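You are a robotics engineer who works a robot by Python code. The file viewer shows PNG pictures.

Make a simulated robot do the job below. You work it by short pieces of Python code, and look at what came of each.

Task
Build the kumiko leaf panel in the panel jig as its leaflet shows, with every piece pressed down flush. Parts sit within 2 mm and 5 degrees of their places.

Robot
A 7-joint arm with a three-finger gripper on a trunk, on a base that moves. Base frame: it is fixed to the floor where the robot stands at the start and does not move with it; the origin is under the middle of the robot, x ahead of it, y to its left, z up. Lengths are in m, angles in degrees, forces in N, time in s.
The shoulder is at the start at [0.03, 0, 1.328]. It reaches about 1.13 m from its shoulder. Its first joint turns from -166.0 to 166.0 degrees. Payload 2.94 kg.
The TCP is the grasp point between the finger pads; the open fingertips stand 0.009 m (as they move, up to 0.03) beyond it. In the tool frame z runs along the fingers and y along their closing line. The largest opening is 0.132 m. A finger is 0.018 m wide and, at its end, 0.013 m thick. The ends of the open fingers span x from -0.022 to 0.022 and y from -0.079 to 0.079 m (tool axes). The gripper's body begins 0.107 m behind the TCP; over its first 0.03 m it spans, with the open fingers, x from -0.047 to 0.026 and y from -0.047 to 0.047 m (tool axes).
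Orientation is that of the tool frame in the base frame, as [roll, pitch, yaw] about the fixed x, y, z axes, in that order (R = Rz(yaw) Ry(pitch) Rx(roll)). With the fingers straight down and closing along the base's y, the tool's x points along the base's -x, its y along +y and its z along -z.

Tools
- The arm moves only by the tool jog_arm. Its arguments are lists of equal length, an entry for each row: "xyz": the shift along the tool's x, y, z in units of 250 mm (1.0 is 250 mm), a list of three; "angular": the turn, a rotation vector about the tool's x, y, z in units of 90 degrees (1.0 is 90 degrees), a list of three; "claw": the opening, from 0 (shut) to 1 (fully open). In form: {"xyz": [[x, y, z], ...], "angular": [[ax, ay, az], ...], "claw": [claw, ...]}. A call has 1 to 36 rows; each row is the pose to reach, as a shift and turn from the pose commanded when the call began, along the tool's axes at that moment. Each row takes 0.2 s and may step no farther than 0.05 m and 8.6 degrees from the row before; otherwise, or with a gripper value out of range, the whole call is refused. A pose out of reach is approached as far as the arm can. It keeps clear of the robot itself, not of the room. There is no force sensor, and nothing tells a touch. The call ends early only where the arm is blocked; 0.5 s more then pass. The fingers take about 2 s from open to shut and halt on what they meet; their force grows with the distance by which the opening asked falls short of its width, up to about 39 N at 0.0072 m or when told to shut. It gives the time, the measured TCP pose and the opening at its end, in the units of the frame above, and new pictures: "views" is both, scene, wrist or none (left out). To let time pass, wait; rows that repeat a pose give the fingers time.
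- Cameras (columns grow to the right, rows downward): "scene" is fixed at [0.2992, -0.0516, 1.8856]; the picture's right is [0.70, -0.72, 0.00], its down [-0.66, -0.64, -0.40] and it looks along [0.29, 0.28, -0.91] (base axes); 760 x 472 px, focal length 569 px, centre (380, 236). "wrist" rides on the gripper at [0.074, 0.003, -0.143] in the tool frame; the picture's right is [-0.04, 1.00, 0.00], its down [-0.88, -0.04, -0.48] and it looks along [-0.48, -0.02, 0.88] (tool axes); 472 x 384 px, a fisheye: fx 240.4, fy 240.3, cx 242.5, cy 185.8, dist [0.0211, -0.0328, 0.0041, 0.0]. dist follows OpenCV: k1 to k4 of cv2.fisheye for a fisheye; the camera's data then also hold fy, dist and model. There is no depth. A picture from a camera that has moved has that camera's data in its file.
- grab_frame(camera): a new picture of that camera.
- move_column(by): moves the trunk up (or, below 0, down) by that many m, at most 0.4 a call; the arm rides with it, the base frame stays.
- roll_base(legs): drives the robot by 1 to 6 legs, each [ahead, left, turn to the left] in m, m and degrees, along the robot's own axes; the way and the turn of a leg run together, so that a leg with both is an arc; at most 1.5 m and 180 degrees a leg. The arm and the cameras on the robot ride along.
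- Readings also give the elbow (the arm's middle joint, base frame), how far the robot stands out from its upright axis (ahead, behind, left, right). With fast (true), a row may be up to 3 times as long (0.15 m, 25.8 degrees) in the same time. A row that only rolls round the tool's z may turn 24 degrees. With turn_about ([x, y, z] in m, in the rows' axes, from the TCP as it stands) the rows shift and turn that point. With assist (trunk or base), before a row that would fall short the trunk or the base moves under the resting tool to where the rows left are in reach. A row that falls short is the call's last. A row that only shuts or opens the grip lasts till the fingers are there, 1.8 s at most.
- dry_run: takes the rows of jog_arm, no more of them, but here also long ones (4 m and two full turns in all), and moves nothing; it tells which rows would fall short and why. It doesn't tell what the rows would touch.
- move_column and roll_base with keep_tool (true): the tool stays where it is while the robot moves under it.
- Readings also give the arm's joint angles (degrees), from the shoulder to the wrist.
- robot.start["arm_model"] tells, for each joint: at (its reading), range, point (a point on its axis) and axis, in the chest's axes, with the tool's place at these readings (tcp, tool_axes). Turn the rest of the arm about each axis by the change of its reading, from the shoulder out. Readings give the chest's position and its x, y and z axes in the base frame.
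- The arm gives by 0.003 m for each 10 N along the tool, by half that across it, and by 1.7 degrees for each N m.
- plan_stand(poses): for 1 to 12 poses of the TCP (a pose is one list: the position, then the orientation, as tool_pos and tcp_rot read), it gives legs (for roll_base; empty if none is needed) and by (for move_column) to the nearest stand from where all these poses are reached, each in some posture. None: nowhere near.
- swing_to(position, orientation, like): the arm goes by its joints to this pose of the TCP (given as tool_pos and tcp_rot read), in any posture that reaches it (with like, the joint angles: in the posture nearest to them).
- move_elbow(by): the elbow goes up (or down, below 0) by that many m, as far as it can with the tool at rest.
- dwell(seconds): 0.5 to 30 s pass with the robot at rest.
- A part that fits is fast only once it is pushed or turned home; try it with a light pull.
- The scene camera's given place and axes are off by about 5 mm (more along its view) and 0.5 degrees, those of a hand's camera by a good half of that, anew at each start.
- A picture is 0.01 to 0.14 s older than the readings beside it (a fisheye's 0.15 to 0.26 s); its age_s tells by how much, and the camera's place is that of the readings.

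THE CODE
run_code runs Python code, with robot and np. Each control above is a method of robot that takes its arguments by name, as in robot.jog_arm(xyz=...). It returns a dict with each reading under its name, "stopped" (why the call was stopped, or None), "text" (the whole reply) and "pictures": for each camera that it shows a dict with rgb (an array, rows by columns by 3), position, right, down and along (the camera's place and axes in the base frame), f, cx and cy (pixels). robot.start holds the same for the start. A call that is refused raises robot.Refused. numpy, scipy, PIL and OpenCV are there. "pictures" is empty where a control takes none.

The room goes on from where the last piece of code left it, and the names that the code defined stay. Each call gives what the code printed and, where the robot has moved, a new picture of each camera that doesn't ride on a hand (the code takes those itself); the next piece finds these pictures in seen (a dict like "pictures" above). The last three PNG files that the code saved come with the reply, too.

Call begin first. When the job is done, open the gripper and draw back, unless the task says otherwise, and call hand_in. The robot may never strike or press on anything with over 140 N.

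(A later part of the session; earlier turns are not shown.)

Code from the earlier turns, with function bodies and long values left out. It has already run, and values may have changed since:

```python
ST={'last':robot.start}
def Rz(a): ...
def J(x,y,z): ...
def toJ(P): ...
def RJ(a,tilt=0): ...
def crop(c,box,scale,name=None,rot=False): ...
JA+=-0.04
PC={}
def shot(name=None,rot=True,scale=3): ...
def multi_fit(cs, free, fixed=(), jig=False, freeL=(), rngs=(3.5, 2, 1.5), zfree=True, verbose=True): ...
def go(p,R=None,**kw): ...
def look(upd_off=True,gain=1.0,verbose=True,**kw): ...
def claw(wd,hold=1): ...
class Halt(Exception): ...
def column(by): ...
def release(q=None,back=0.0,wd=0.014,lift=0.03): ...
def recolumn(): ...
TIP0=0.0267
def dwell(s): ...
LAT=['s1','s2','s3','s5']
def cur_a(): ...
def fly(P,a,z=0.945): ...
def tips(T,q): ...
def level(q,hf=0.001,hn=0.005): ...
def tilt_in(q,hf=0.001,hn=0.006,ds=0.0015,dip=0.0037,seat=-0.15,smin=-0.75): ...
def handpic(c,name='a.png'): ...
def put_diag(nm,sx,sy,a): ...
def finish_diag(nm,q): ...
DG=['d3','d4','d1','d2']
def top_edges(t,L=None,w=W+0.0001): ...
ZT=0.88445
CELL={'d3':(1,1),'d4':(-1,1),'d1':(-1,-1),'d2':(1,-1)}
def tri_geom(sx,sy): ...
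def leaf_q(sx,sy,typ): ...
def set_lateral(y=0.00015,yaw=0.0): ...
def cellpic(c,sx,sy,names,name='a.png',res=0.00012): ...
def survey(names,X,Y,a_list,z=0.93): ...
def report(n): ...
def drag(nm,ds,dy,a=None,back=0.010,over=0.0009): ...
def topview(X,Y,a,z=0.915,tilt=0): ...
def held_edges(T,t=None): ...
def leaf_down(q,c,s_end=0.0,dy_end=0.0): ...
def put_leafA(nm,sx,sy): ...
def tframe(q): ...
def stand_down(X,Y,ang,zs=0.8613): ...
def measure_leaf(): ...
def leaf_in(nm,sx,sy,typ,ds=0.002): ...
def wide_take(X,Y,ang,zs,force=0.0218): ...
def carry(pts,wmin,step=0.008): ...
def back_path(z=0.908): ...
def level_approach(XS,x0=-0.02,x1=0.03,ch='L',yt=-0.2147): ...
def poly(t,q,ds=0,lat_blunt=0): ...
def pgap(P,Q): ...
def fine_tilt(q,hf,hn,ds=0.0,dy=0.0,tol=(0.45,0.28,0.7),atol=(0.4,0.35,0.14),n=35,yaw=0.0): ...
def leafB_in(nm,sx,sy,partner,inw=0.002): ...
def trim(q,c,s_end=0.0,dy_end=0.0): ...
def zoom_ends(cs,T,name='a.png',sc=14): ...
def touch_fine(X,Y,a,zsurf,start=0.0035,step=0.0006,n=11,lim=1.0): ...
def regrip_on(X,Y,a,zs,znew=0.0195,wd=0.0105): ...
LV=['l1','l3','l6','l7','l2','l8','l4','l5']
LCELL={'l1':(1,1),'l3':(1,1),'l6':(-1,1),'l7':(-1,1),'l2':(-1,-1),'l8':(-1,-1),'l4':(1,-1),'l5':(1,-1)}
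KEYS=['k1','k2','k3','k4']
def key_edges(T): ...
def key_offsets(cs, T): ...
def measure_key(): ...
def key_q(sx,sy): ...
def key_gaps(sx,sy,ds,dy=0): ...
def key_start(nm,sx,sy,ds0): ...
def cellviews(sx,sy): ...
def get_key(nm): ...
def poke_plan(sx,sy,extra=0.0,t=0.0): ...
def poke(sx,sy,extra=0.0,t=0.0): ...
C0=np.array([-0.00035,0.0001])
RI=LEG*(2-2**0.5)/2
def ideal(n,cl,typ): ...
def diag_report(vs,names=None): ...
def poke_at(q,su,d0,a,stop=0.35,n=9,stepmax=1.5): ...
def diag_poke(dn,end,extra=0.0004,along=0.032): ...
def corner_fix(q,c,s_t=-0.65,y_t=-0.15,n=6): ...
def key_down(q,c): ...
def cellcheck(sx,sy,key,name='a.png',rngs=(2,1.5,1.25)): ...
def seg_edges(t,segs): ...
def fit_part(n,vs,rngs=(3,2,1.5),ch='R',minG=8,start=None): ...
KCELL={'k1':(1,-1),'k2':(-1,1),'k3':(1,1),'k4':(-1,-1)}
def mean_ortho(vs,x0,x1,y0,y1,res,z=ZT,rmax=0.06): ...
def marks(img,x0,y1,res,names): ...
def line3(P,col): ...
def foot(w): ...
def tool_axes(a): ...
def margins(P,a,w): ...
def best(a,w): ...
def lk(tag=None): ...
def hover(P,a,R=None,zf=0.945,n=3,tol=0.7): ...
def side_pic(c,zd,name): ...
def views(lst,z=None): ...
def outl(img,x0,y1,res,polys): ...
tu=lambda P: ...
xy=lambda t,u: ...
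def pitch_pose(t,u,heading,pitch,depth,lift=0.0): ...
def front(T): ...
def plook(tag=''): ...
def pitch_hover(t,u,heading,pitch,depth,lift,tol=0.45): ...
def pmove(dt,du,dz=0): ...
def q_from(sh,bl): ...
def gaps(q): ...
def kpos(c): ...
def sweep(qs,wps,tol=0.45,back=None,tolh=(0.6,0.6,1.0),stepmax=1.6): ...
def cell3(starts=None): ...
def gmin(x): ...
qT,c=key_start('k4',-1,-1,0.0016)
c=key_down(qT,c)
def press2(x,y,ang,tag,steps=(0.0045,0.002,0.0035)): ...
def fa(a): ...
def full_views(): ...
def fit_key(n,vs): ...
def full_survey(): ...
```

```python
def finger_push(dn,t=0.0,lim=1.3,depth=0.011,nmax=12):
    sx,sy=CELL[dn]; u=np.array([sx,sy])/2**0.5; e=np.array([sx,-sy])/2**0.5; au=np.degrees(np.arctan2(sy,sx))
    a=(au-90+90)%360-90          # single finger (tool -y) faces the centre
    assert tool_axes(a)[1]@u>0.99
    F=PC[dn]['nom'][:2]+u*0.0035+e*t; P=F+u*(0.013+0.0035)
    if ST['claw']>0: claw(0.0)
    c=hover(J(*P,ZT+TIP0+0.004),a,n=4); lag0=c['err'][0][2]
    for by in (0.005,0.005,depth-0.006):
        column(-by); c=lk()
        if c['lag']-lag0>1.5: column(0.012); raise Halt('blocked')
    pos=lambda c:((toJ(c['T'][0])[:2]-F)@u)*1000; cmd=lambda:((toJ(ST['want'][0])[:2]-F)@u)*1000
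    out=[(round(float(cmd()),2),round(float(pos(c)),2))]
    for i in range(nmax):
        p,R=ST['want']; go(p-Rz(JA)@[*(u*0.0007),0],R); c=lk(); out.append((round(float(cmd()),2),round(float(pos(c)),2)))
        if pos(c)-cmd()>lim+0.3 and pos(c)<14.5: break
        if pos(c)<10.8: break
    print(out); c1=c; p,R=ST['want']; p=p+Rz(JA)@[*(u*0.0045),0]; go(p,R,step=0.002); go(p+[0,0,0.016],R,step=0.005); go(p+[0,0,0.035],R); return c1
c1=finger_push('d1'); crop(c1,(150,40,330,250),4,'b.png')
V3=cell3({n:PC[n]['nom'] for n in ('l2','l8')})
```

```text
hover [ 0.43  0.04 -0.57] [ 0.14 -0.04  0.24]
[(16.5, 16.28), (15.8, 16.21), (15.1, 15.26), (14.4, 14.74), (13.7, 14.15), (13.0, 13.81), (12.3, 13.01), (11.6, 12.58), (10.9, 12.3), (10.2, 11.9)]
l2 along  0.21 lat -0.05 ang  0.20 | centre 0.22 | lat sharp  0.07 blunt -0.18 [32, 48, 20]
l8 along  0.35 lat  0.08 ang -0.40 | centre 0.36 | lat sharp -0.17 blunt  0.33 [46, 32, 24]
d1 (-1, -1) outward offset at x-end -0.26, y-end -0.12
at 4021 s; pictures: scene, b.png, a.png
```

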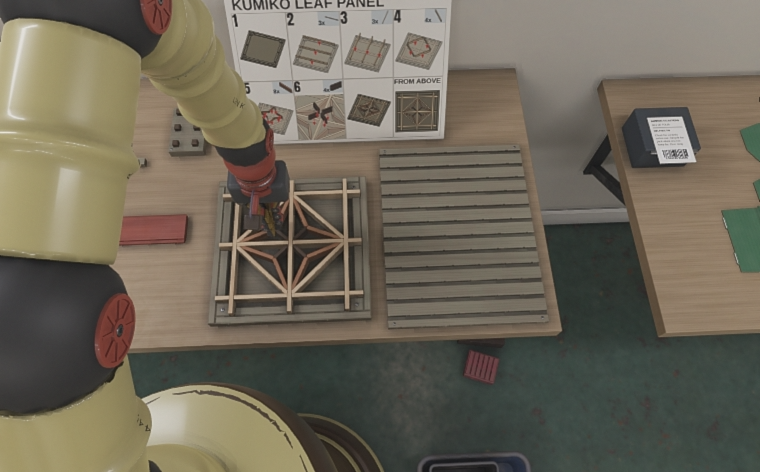

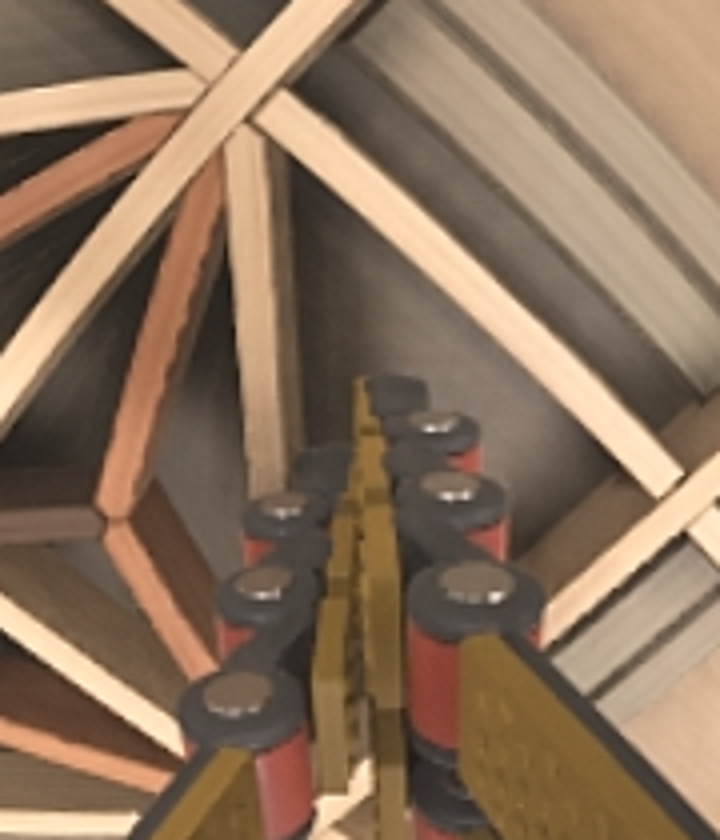

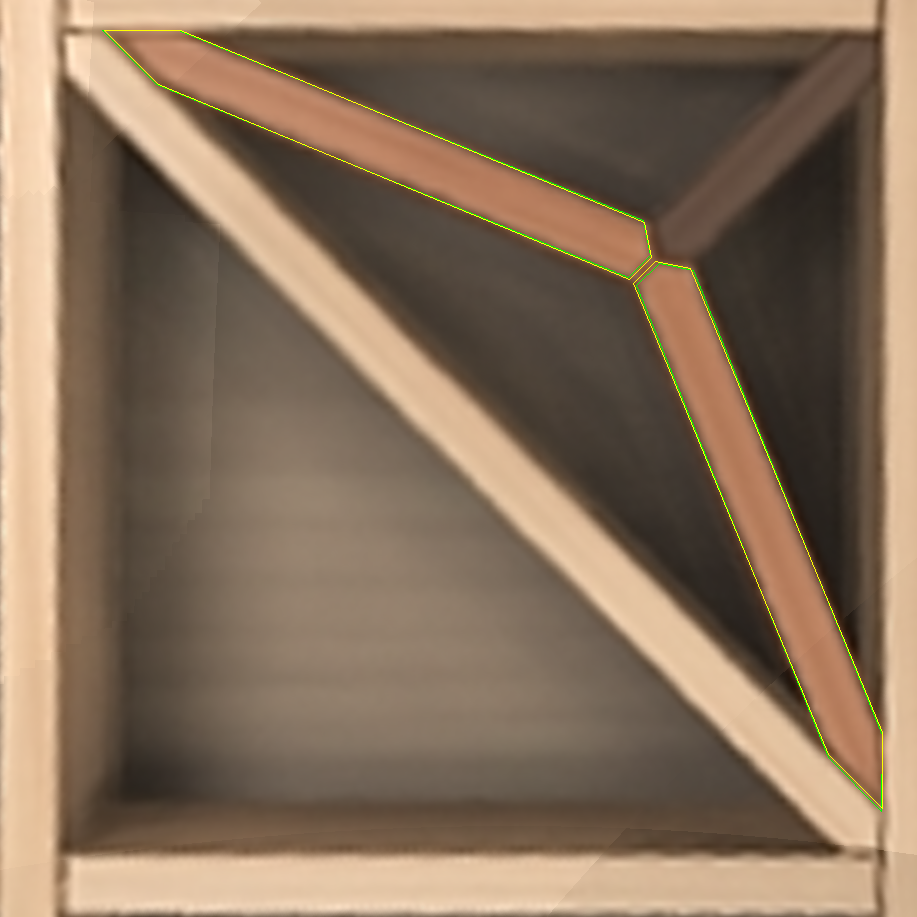

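```python
P_=0.10625
for x_,y_ in ((-1,-1),(-1,0),(-1,1),(0,1),(1,1),(1,0),(1,-1),(0,-1)):
    press2(C0[0]+x_*P_,C0[1]+y_*P_,fa(135 if x_*y_>=0 else 135),'cross',steps=(0.0045,0.002,0.003))
for dn in ('d2','d3','d4'): finger_push(dn,lim=1.1)
FV=full_survey()
```

```text
press cross -107 -106 [(0.24, 0.2), (0.29, 2.3), (0.26, 5.3)]
 press cross -107 0 [(0.45, 0.4), (-0.04, 2.0), (-0.06, 4.9)]
 press cross -107 106 [(-0.07, -0.1), (-0.08, 1.9), (-0.19, 4.8)]
 press cross 0 106 [(0.06, 0.1), (-0.1, 1.9), (-0.14, 4.9)]
 press cross 106 106 [(0.02, 0.0), (0.11, 2.1), (0.12, 5.1)]
 press cross 106 0 [(0.13, 0.1), (0.17, 2.2), (0.11, 5.1)]
 press cross 106 -106 [(0.61, 0.6), (0.26, 2.3), (0.21, 5.2)]
 press cross 0 -106 [(0.05, 0.0), (0.06, 2.1), (0.03, 5.0)]
 hover [ 0.4   0.11 -0.04] [ 0.11 -0.03  0.15]
[(16.5, 16.32), (15.8, 15.7), (15.1, 15.01), (14.4, 15.02), (13.7, 13.74), (13.0, 13.05), (12.3, 12.56), (11.6, 12.51), (10.9, 12.45)]
 hover [0.54 0.49 0.28] [0.07 0.07 0.04]
[(16.5, 17.46), (15.8, 16.05), (15.1, 15.15), (14.4, 14.23), (13.7, 13.38), (13.0, 13.37), (12.3, 12.99), (11.6, 12.78), (10.9, 12.48)]
 hover [ 0.69  0.12 -0.72] [ 0.1  -0.03 -0.14]
[(16.5, 16.36), (15.8, 16.38), (15.1, 15.49), (14.4, 14.75), (13.7, 13.9), (13.0, 13.18), (12.3, 12.48), (11.6, 12.48), (10.9, 12.49)]
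l1 along  0.79 lat  0.45 ang -0.76 | centre 0.91 | lat sharp -0.02 blunt  0.92 [48, 125, 28]
l3 along -0.36 lat -0.33 ang -0.11 | centre 0.49 | lat sharp -0.40 blunt -0.27 [95, 44, 44]
l6 along  0.41 lat -0.27 ang  0.10 | centre 0.49 | lat sharp -0.20 blunt -0.33 [123, 62, 31]
l7 along  0.31 lat  0.11 ang  0.43 | centre 0.33 | lat sharp  0.37 blunt -0.16 [48, 102, 44]
l2 along  0.72 lat  0.03 ang  0.05 | centre 0.72 | lat sharp  0.06 blunt -0.00 [101, 48, 32]
l8 along  0.33 lat -0.13 ang -0.11 | centre 0.35 | lat sharp -0.20 blunt -0.07 [47, 83, 32]
l4 along  0.23 lat  0.14 ang -0.25 | centre 0.27 | lat sharp -0.02 blunt  0.30 [48, 95, 28]
l5 along  0.38 lat -0.41 ang -0.12 | centre 0.55 | lat sharp -0.48 blunt -0.33 [77, 48, 32]
d3 (1, 1) outward offset at x-end -0.56, y-end -0.07
d4 (-1, 1) outward offset at x-end -0.61, y-end -0.49
d1 (-1, -1) outward offset at x-end 0.16, y-end -0.13
d2 (1, -1) outward offset at x-end -0.14, y-end -0.26
at 4197 s; pictures: scene, a.png, b.png
```

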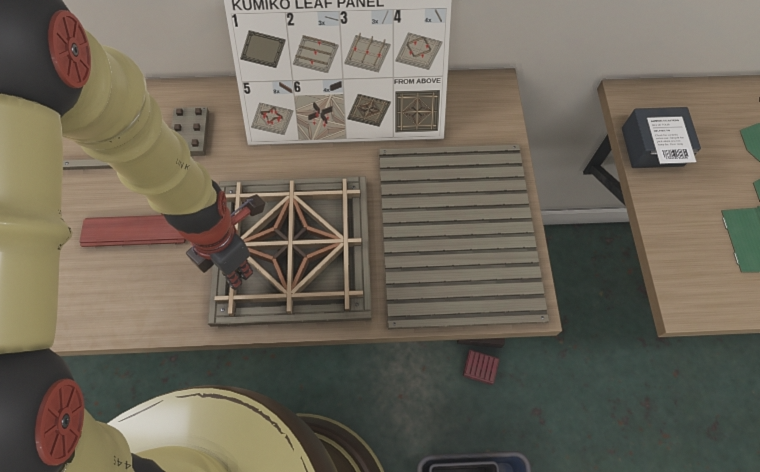

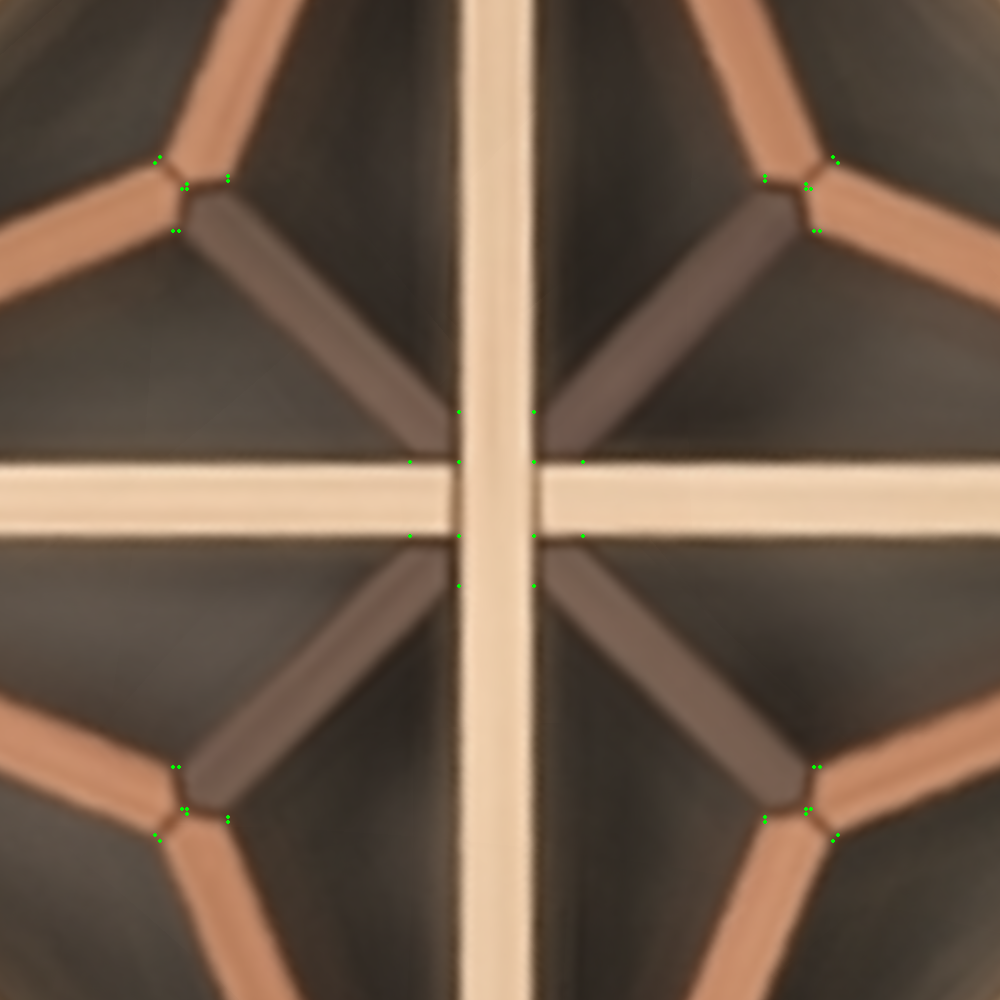

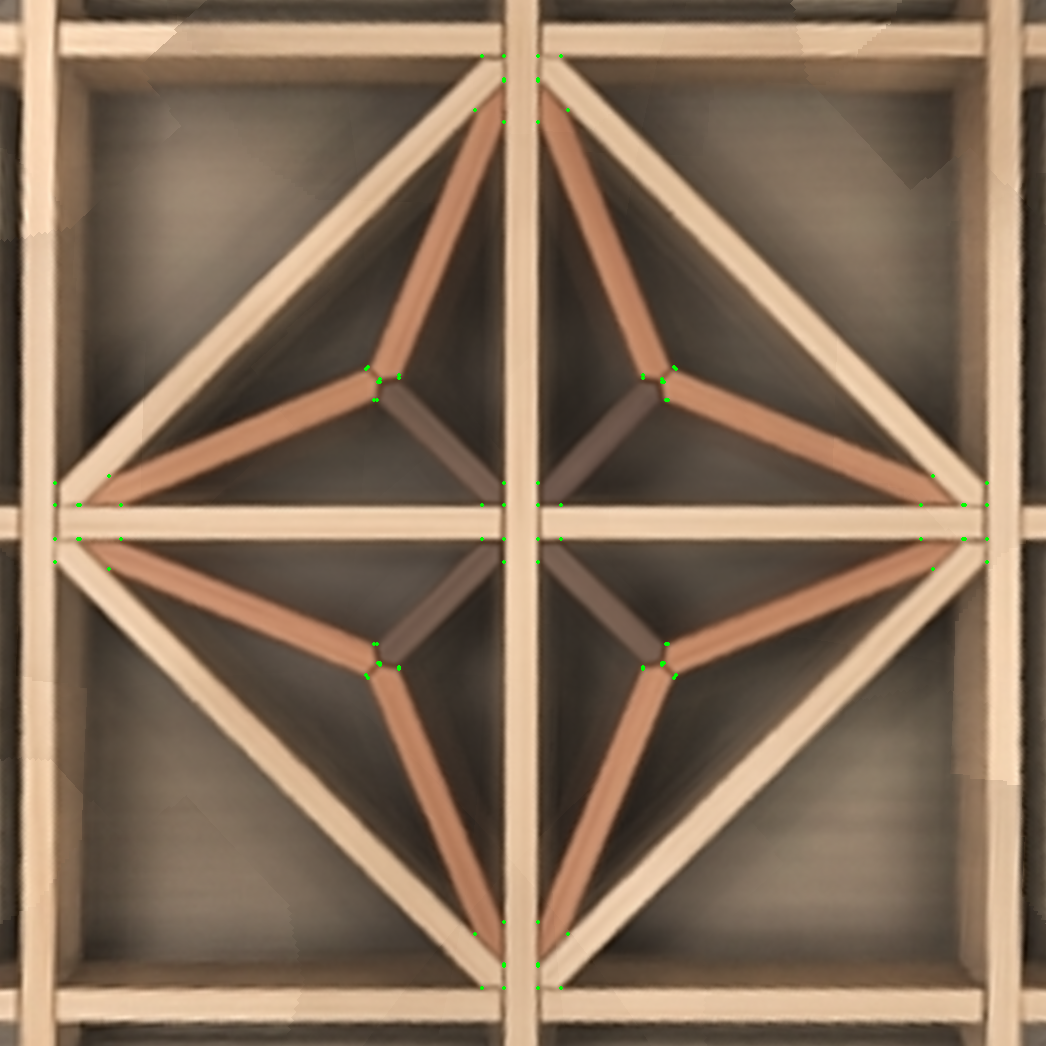

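```python
keep={n:PC[n]['q'].copy() for n in LV+DG+KEYS}
for n in KEYS: PC[n]['q']=PC[n]['nom'].copy(); PC[n]['held']=False
import copy
FVc=[dict(c) for c in FV]
multi_fit(FVc,LV+DG+KEYS,fixed=LAT,verbose=False,rngs=(2,1.5),zfree=True)
print({n:round(float(PC[n]['q'][2]-ZT)*1000,2) for n in LV+DG+KEYS})
print({n:(np.round(Rz(PC[n]['nom'][3]).T@(PC[n]['q']-PC[n]['nom'])[:3]*1000,2)[:2].tolist(),round(float(PC[n]['q'][3]-PC[n]['nom'][3]),2)) for n in KEYS})
for n in keep: PC[n]['q']=keep[n]
fly(J(0.0,-0.02,0),90,1.02); claw(0.08); dwell(0.8); c=shot(); crop(c,(0,0,472,384),2,'a.png')
fly(J(0.0,0.10,0),90,1.02); dwell(0.8); c=shot(); crop(c,(0,0,472,384),2,'b.png',rot=True)
```

```text
{'l1': -0.34, 'l3': -0.77, 'l6': -0.35, 'l7': -0.5, 'l2': -0.91, 'l8': -0.45, 'l4': -1.35, 'l5': -0.53, 'd3': -0.45, 'd4': -0.23, 'd1': -0.49, 'd2': -0.36, 'k1': -0.99, 'k2': -0.6, 'k3': -0.69, 'k4': -0.93}
{'k1': ([0.35, -0.03], 0.38), 'k2': ([-0.06, 0.09], 0.33), 'k3': ([0.04, -0.21], 1.27), 'k4': ([-0.12, 0.24], -0.21)}
at 4210 s; pictures: scene, a.png, b.png
```

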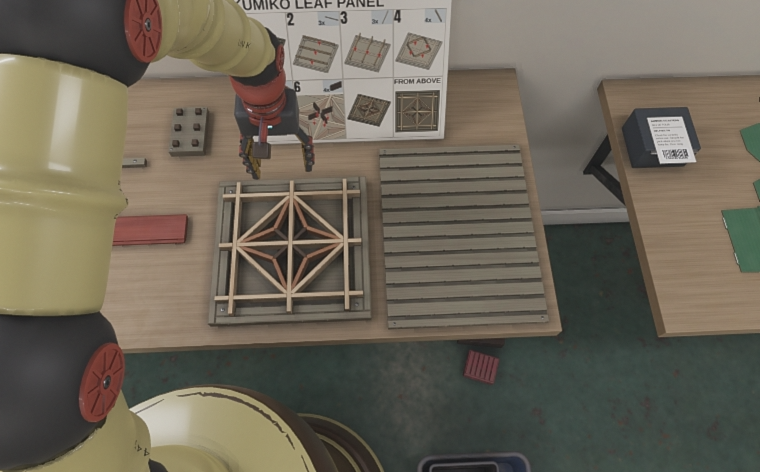

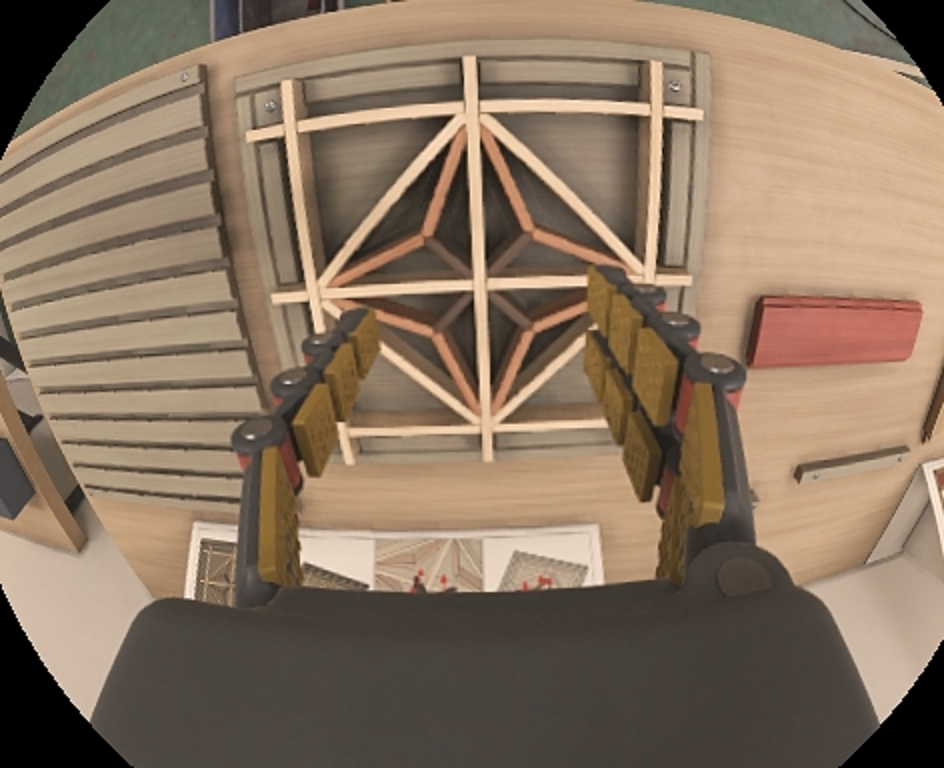

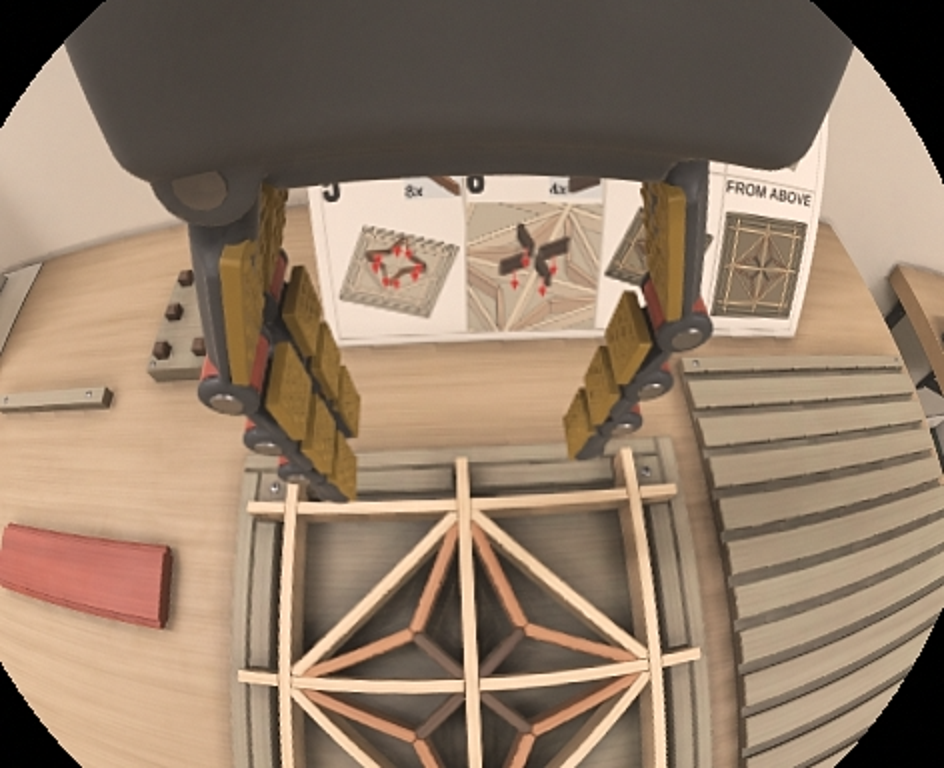

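```python
fly(J(-0.1,-0.05,0),135,1.06); fly(J(-0.32,-0.10,0),180,1.08); claw(0.11); dwell(2.0)
print(ST['last']['text'][:200])
```

```text
time: 4218.8
tool_pos: [0.1931, 0.5079, 1.0741]
tcp_rot: [179.7, 0.1, -43.1]
gripper_width: 0.1101
joint angles: [-7.5, 5.3, 34.8, 111.9, 0.6, 28.0, -58.7]
elbow: [0.1468, 0.2763, 1.6892]
trunk travel
at 4219 s; pictures: scene
```

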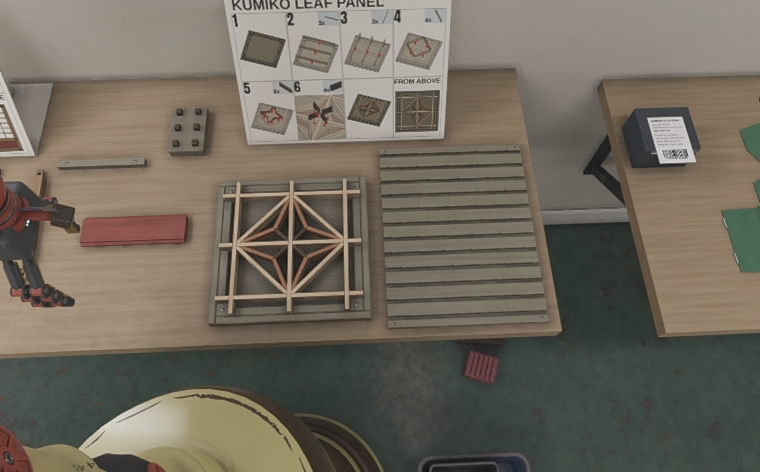

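Request:
hand_in()

```text
Handed in.
```

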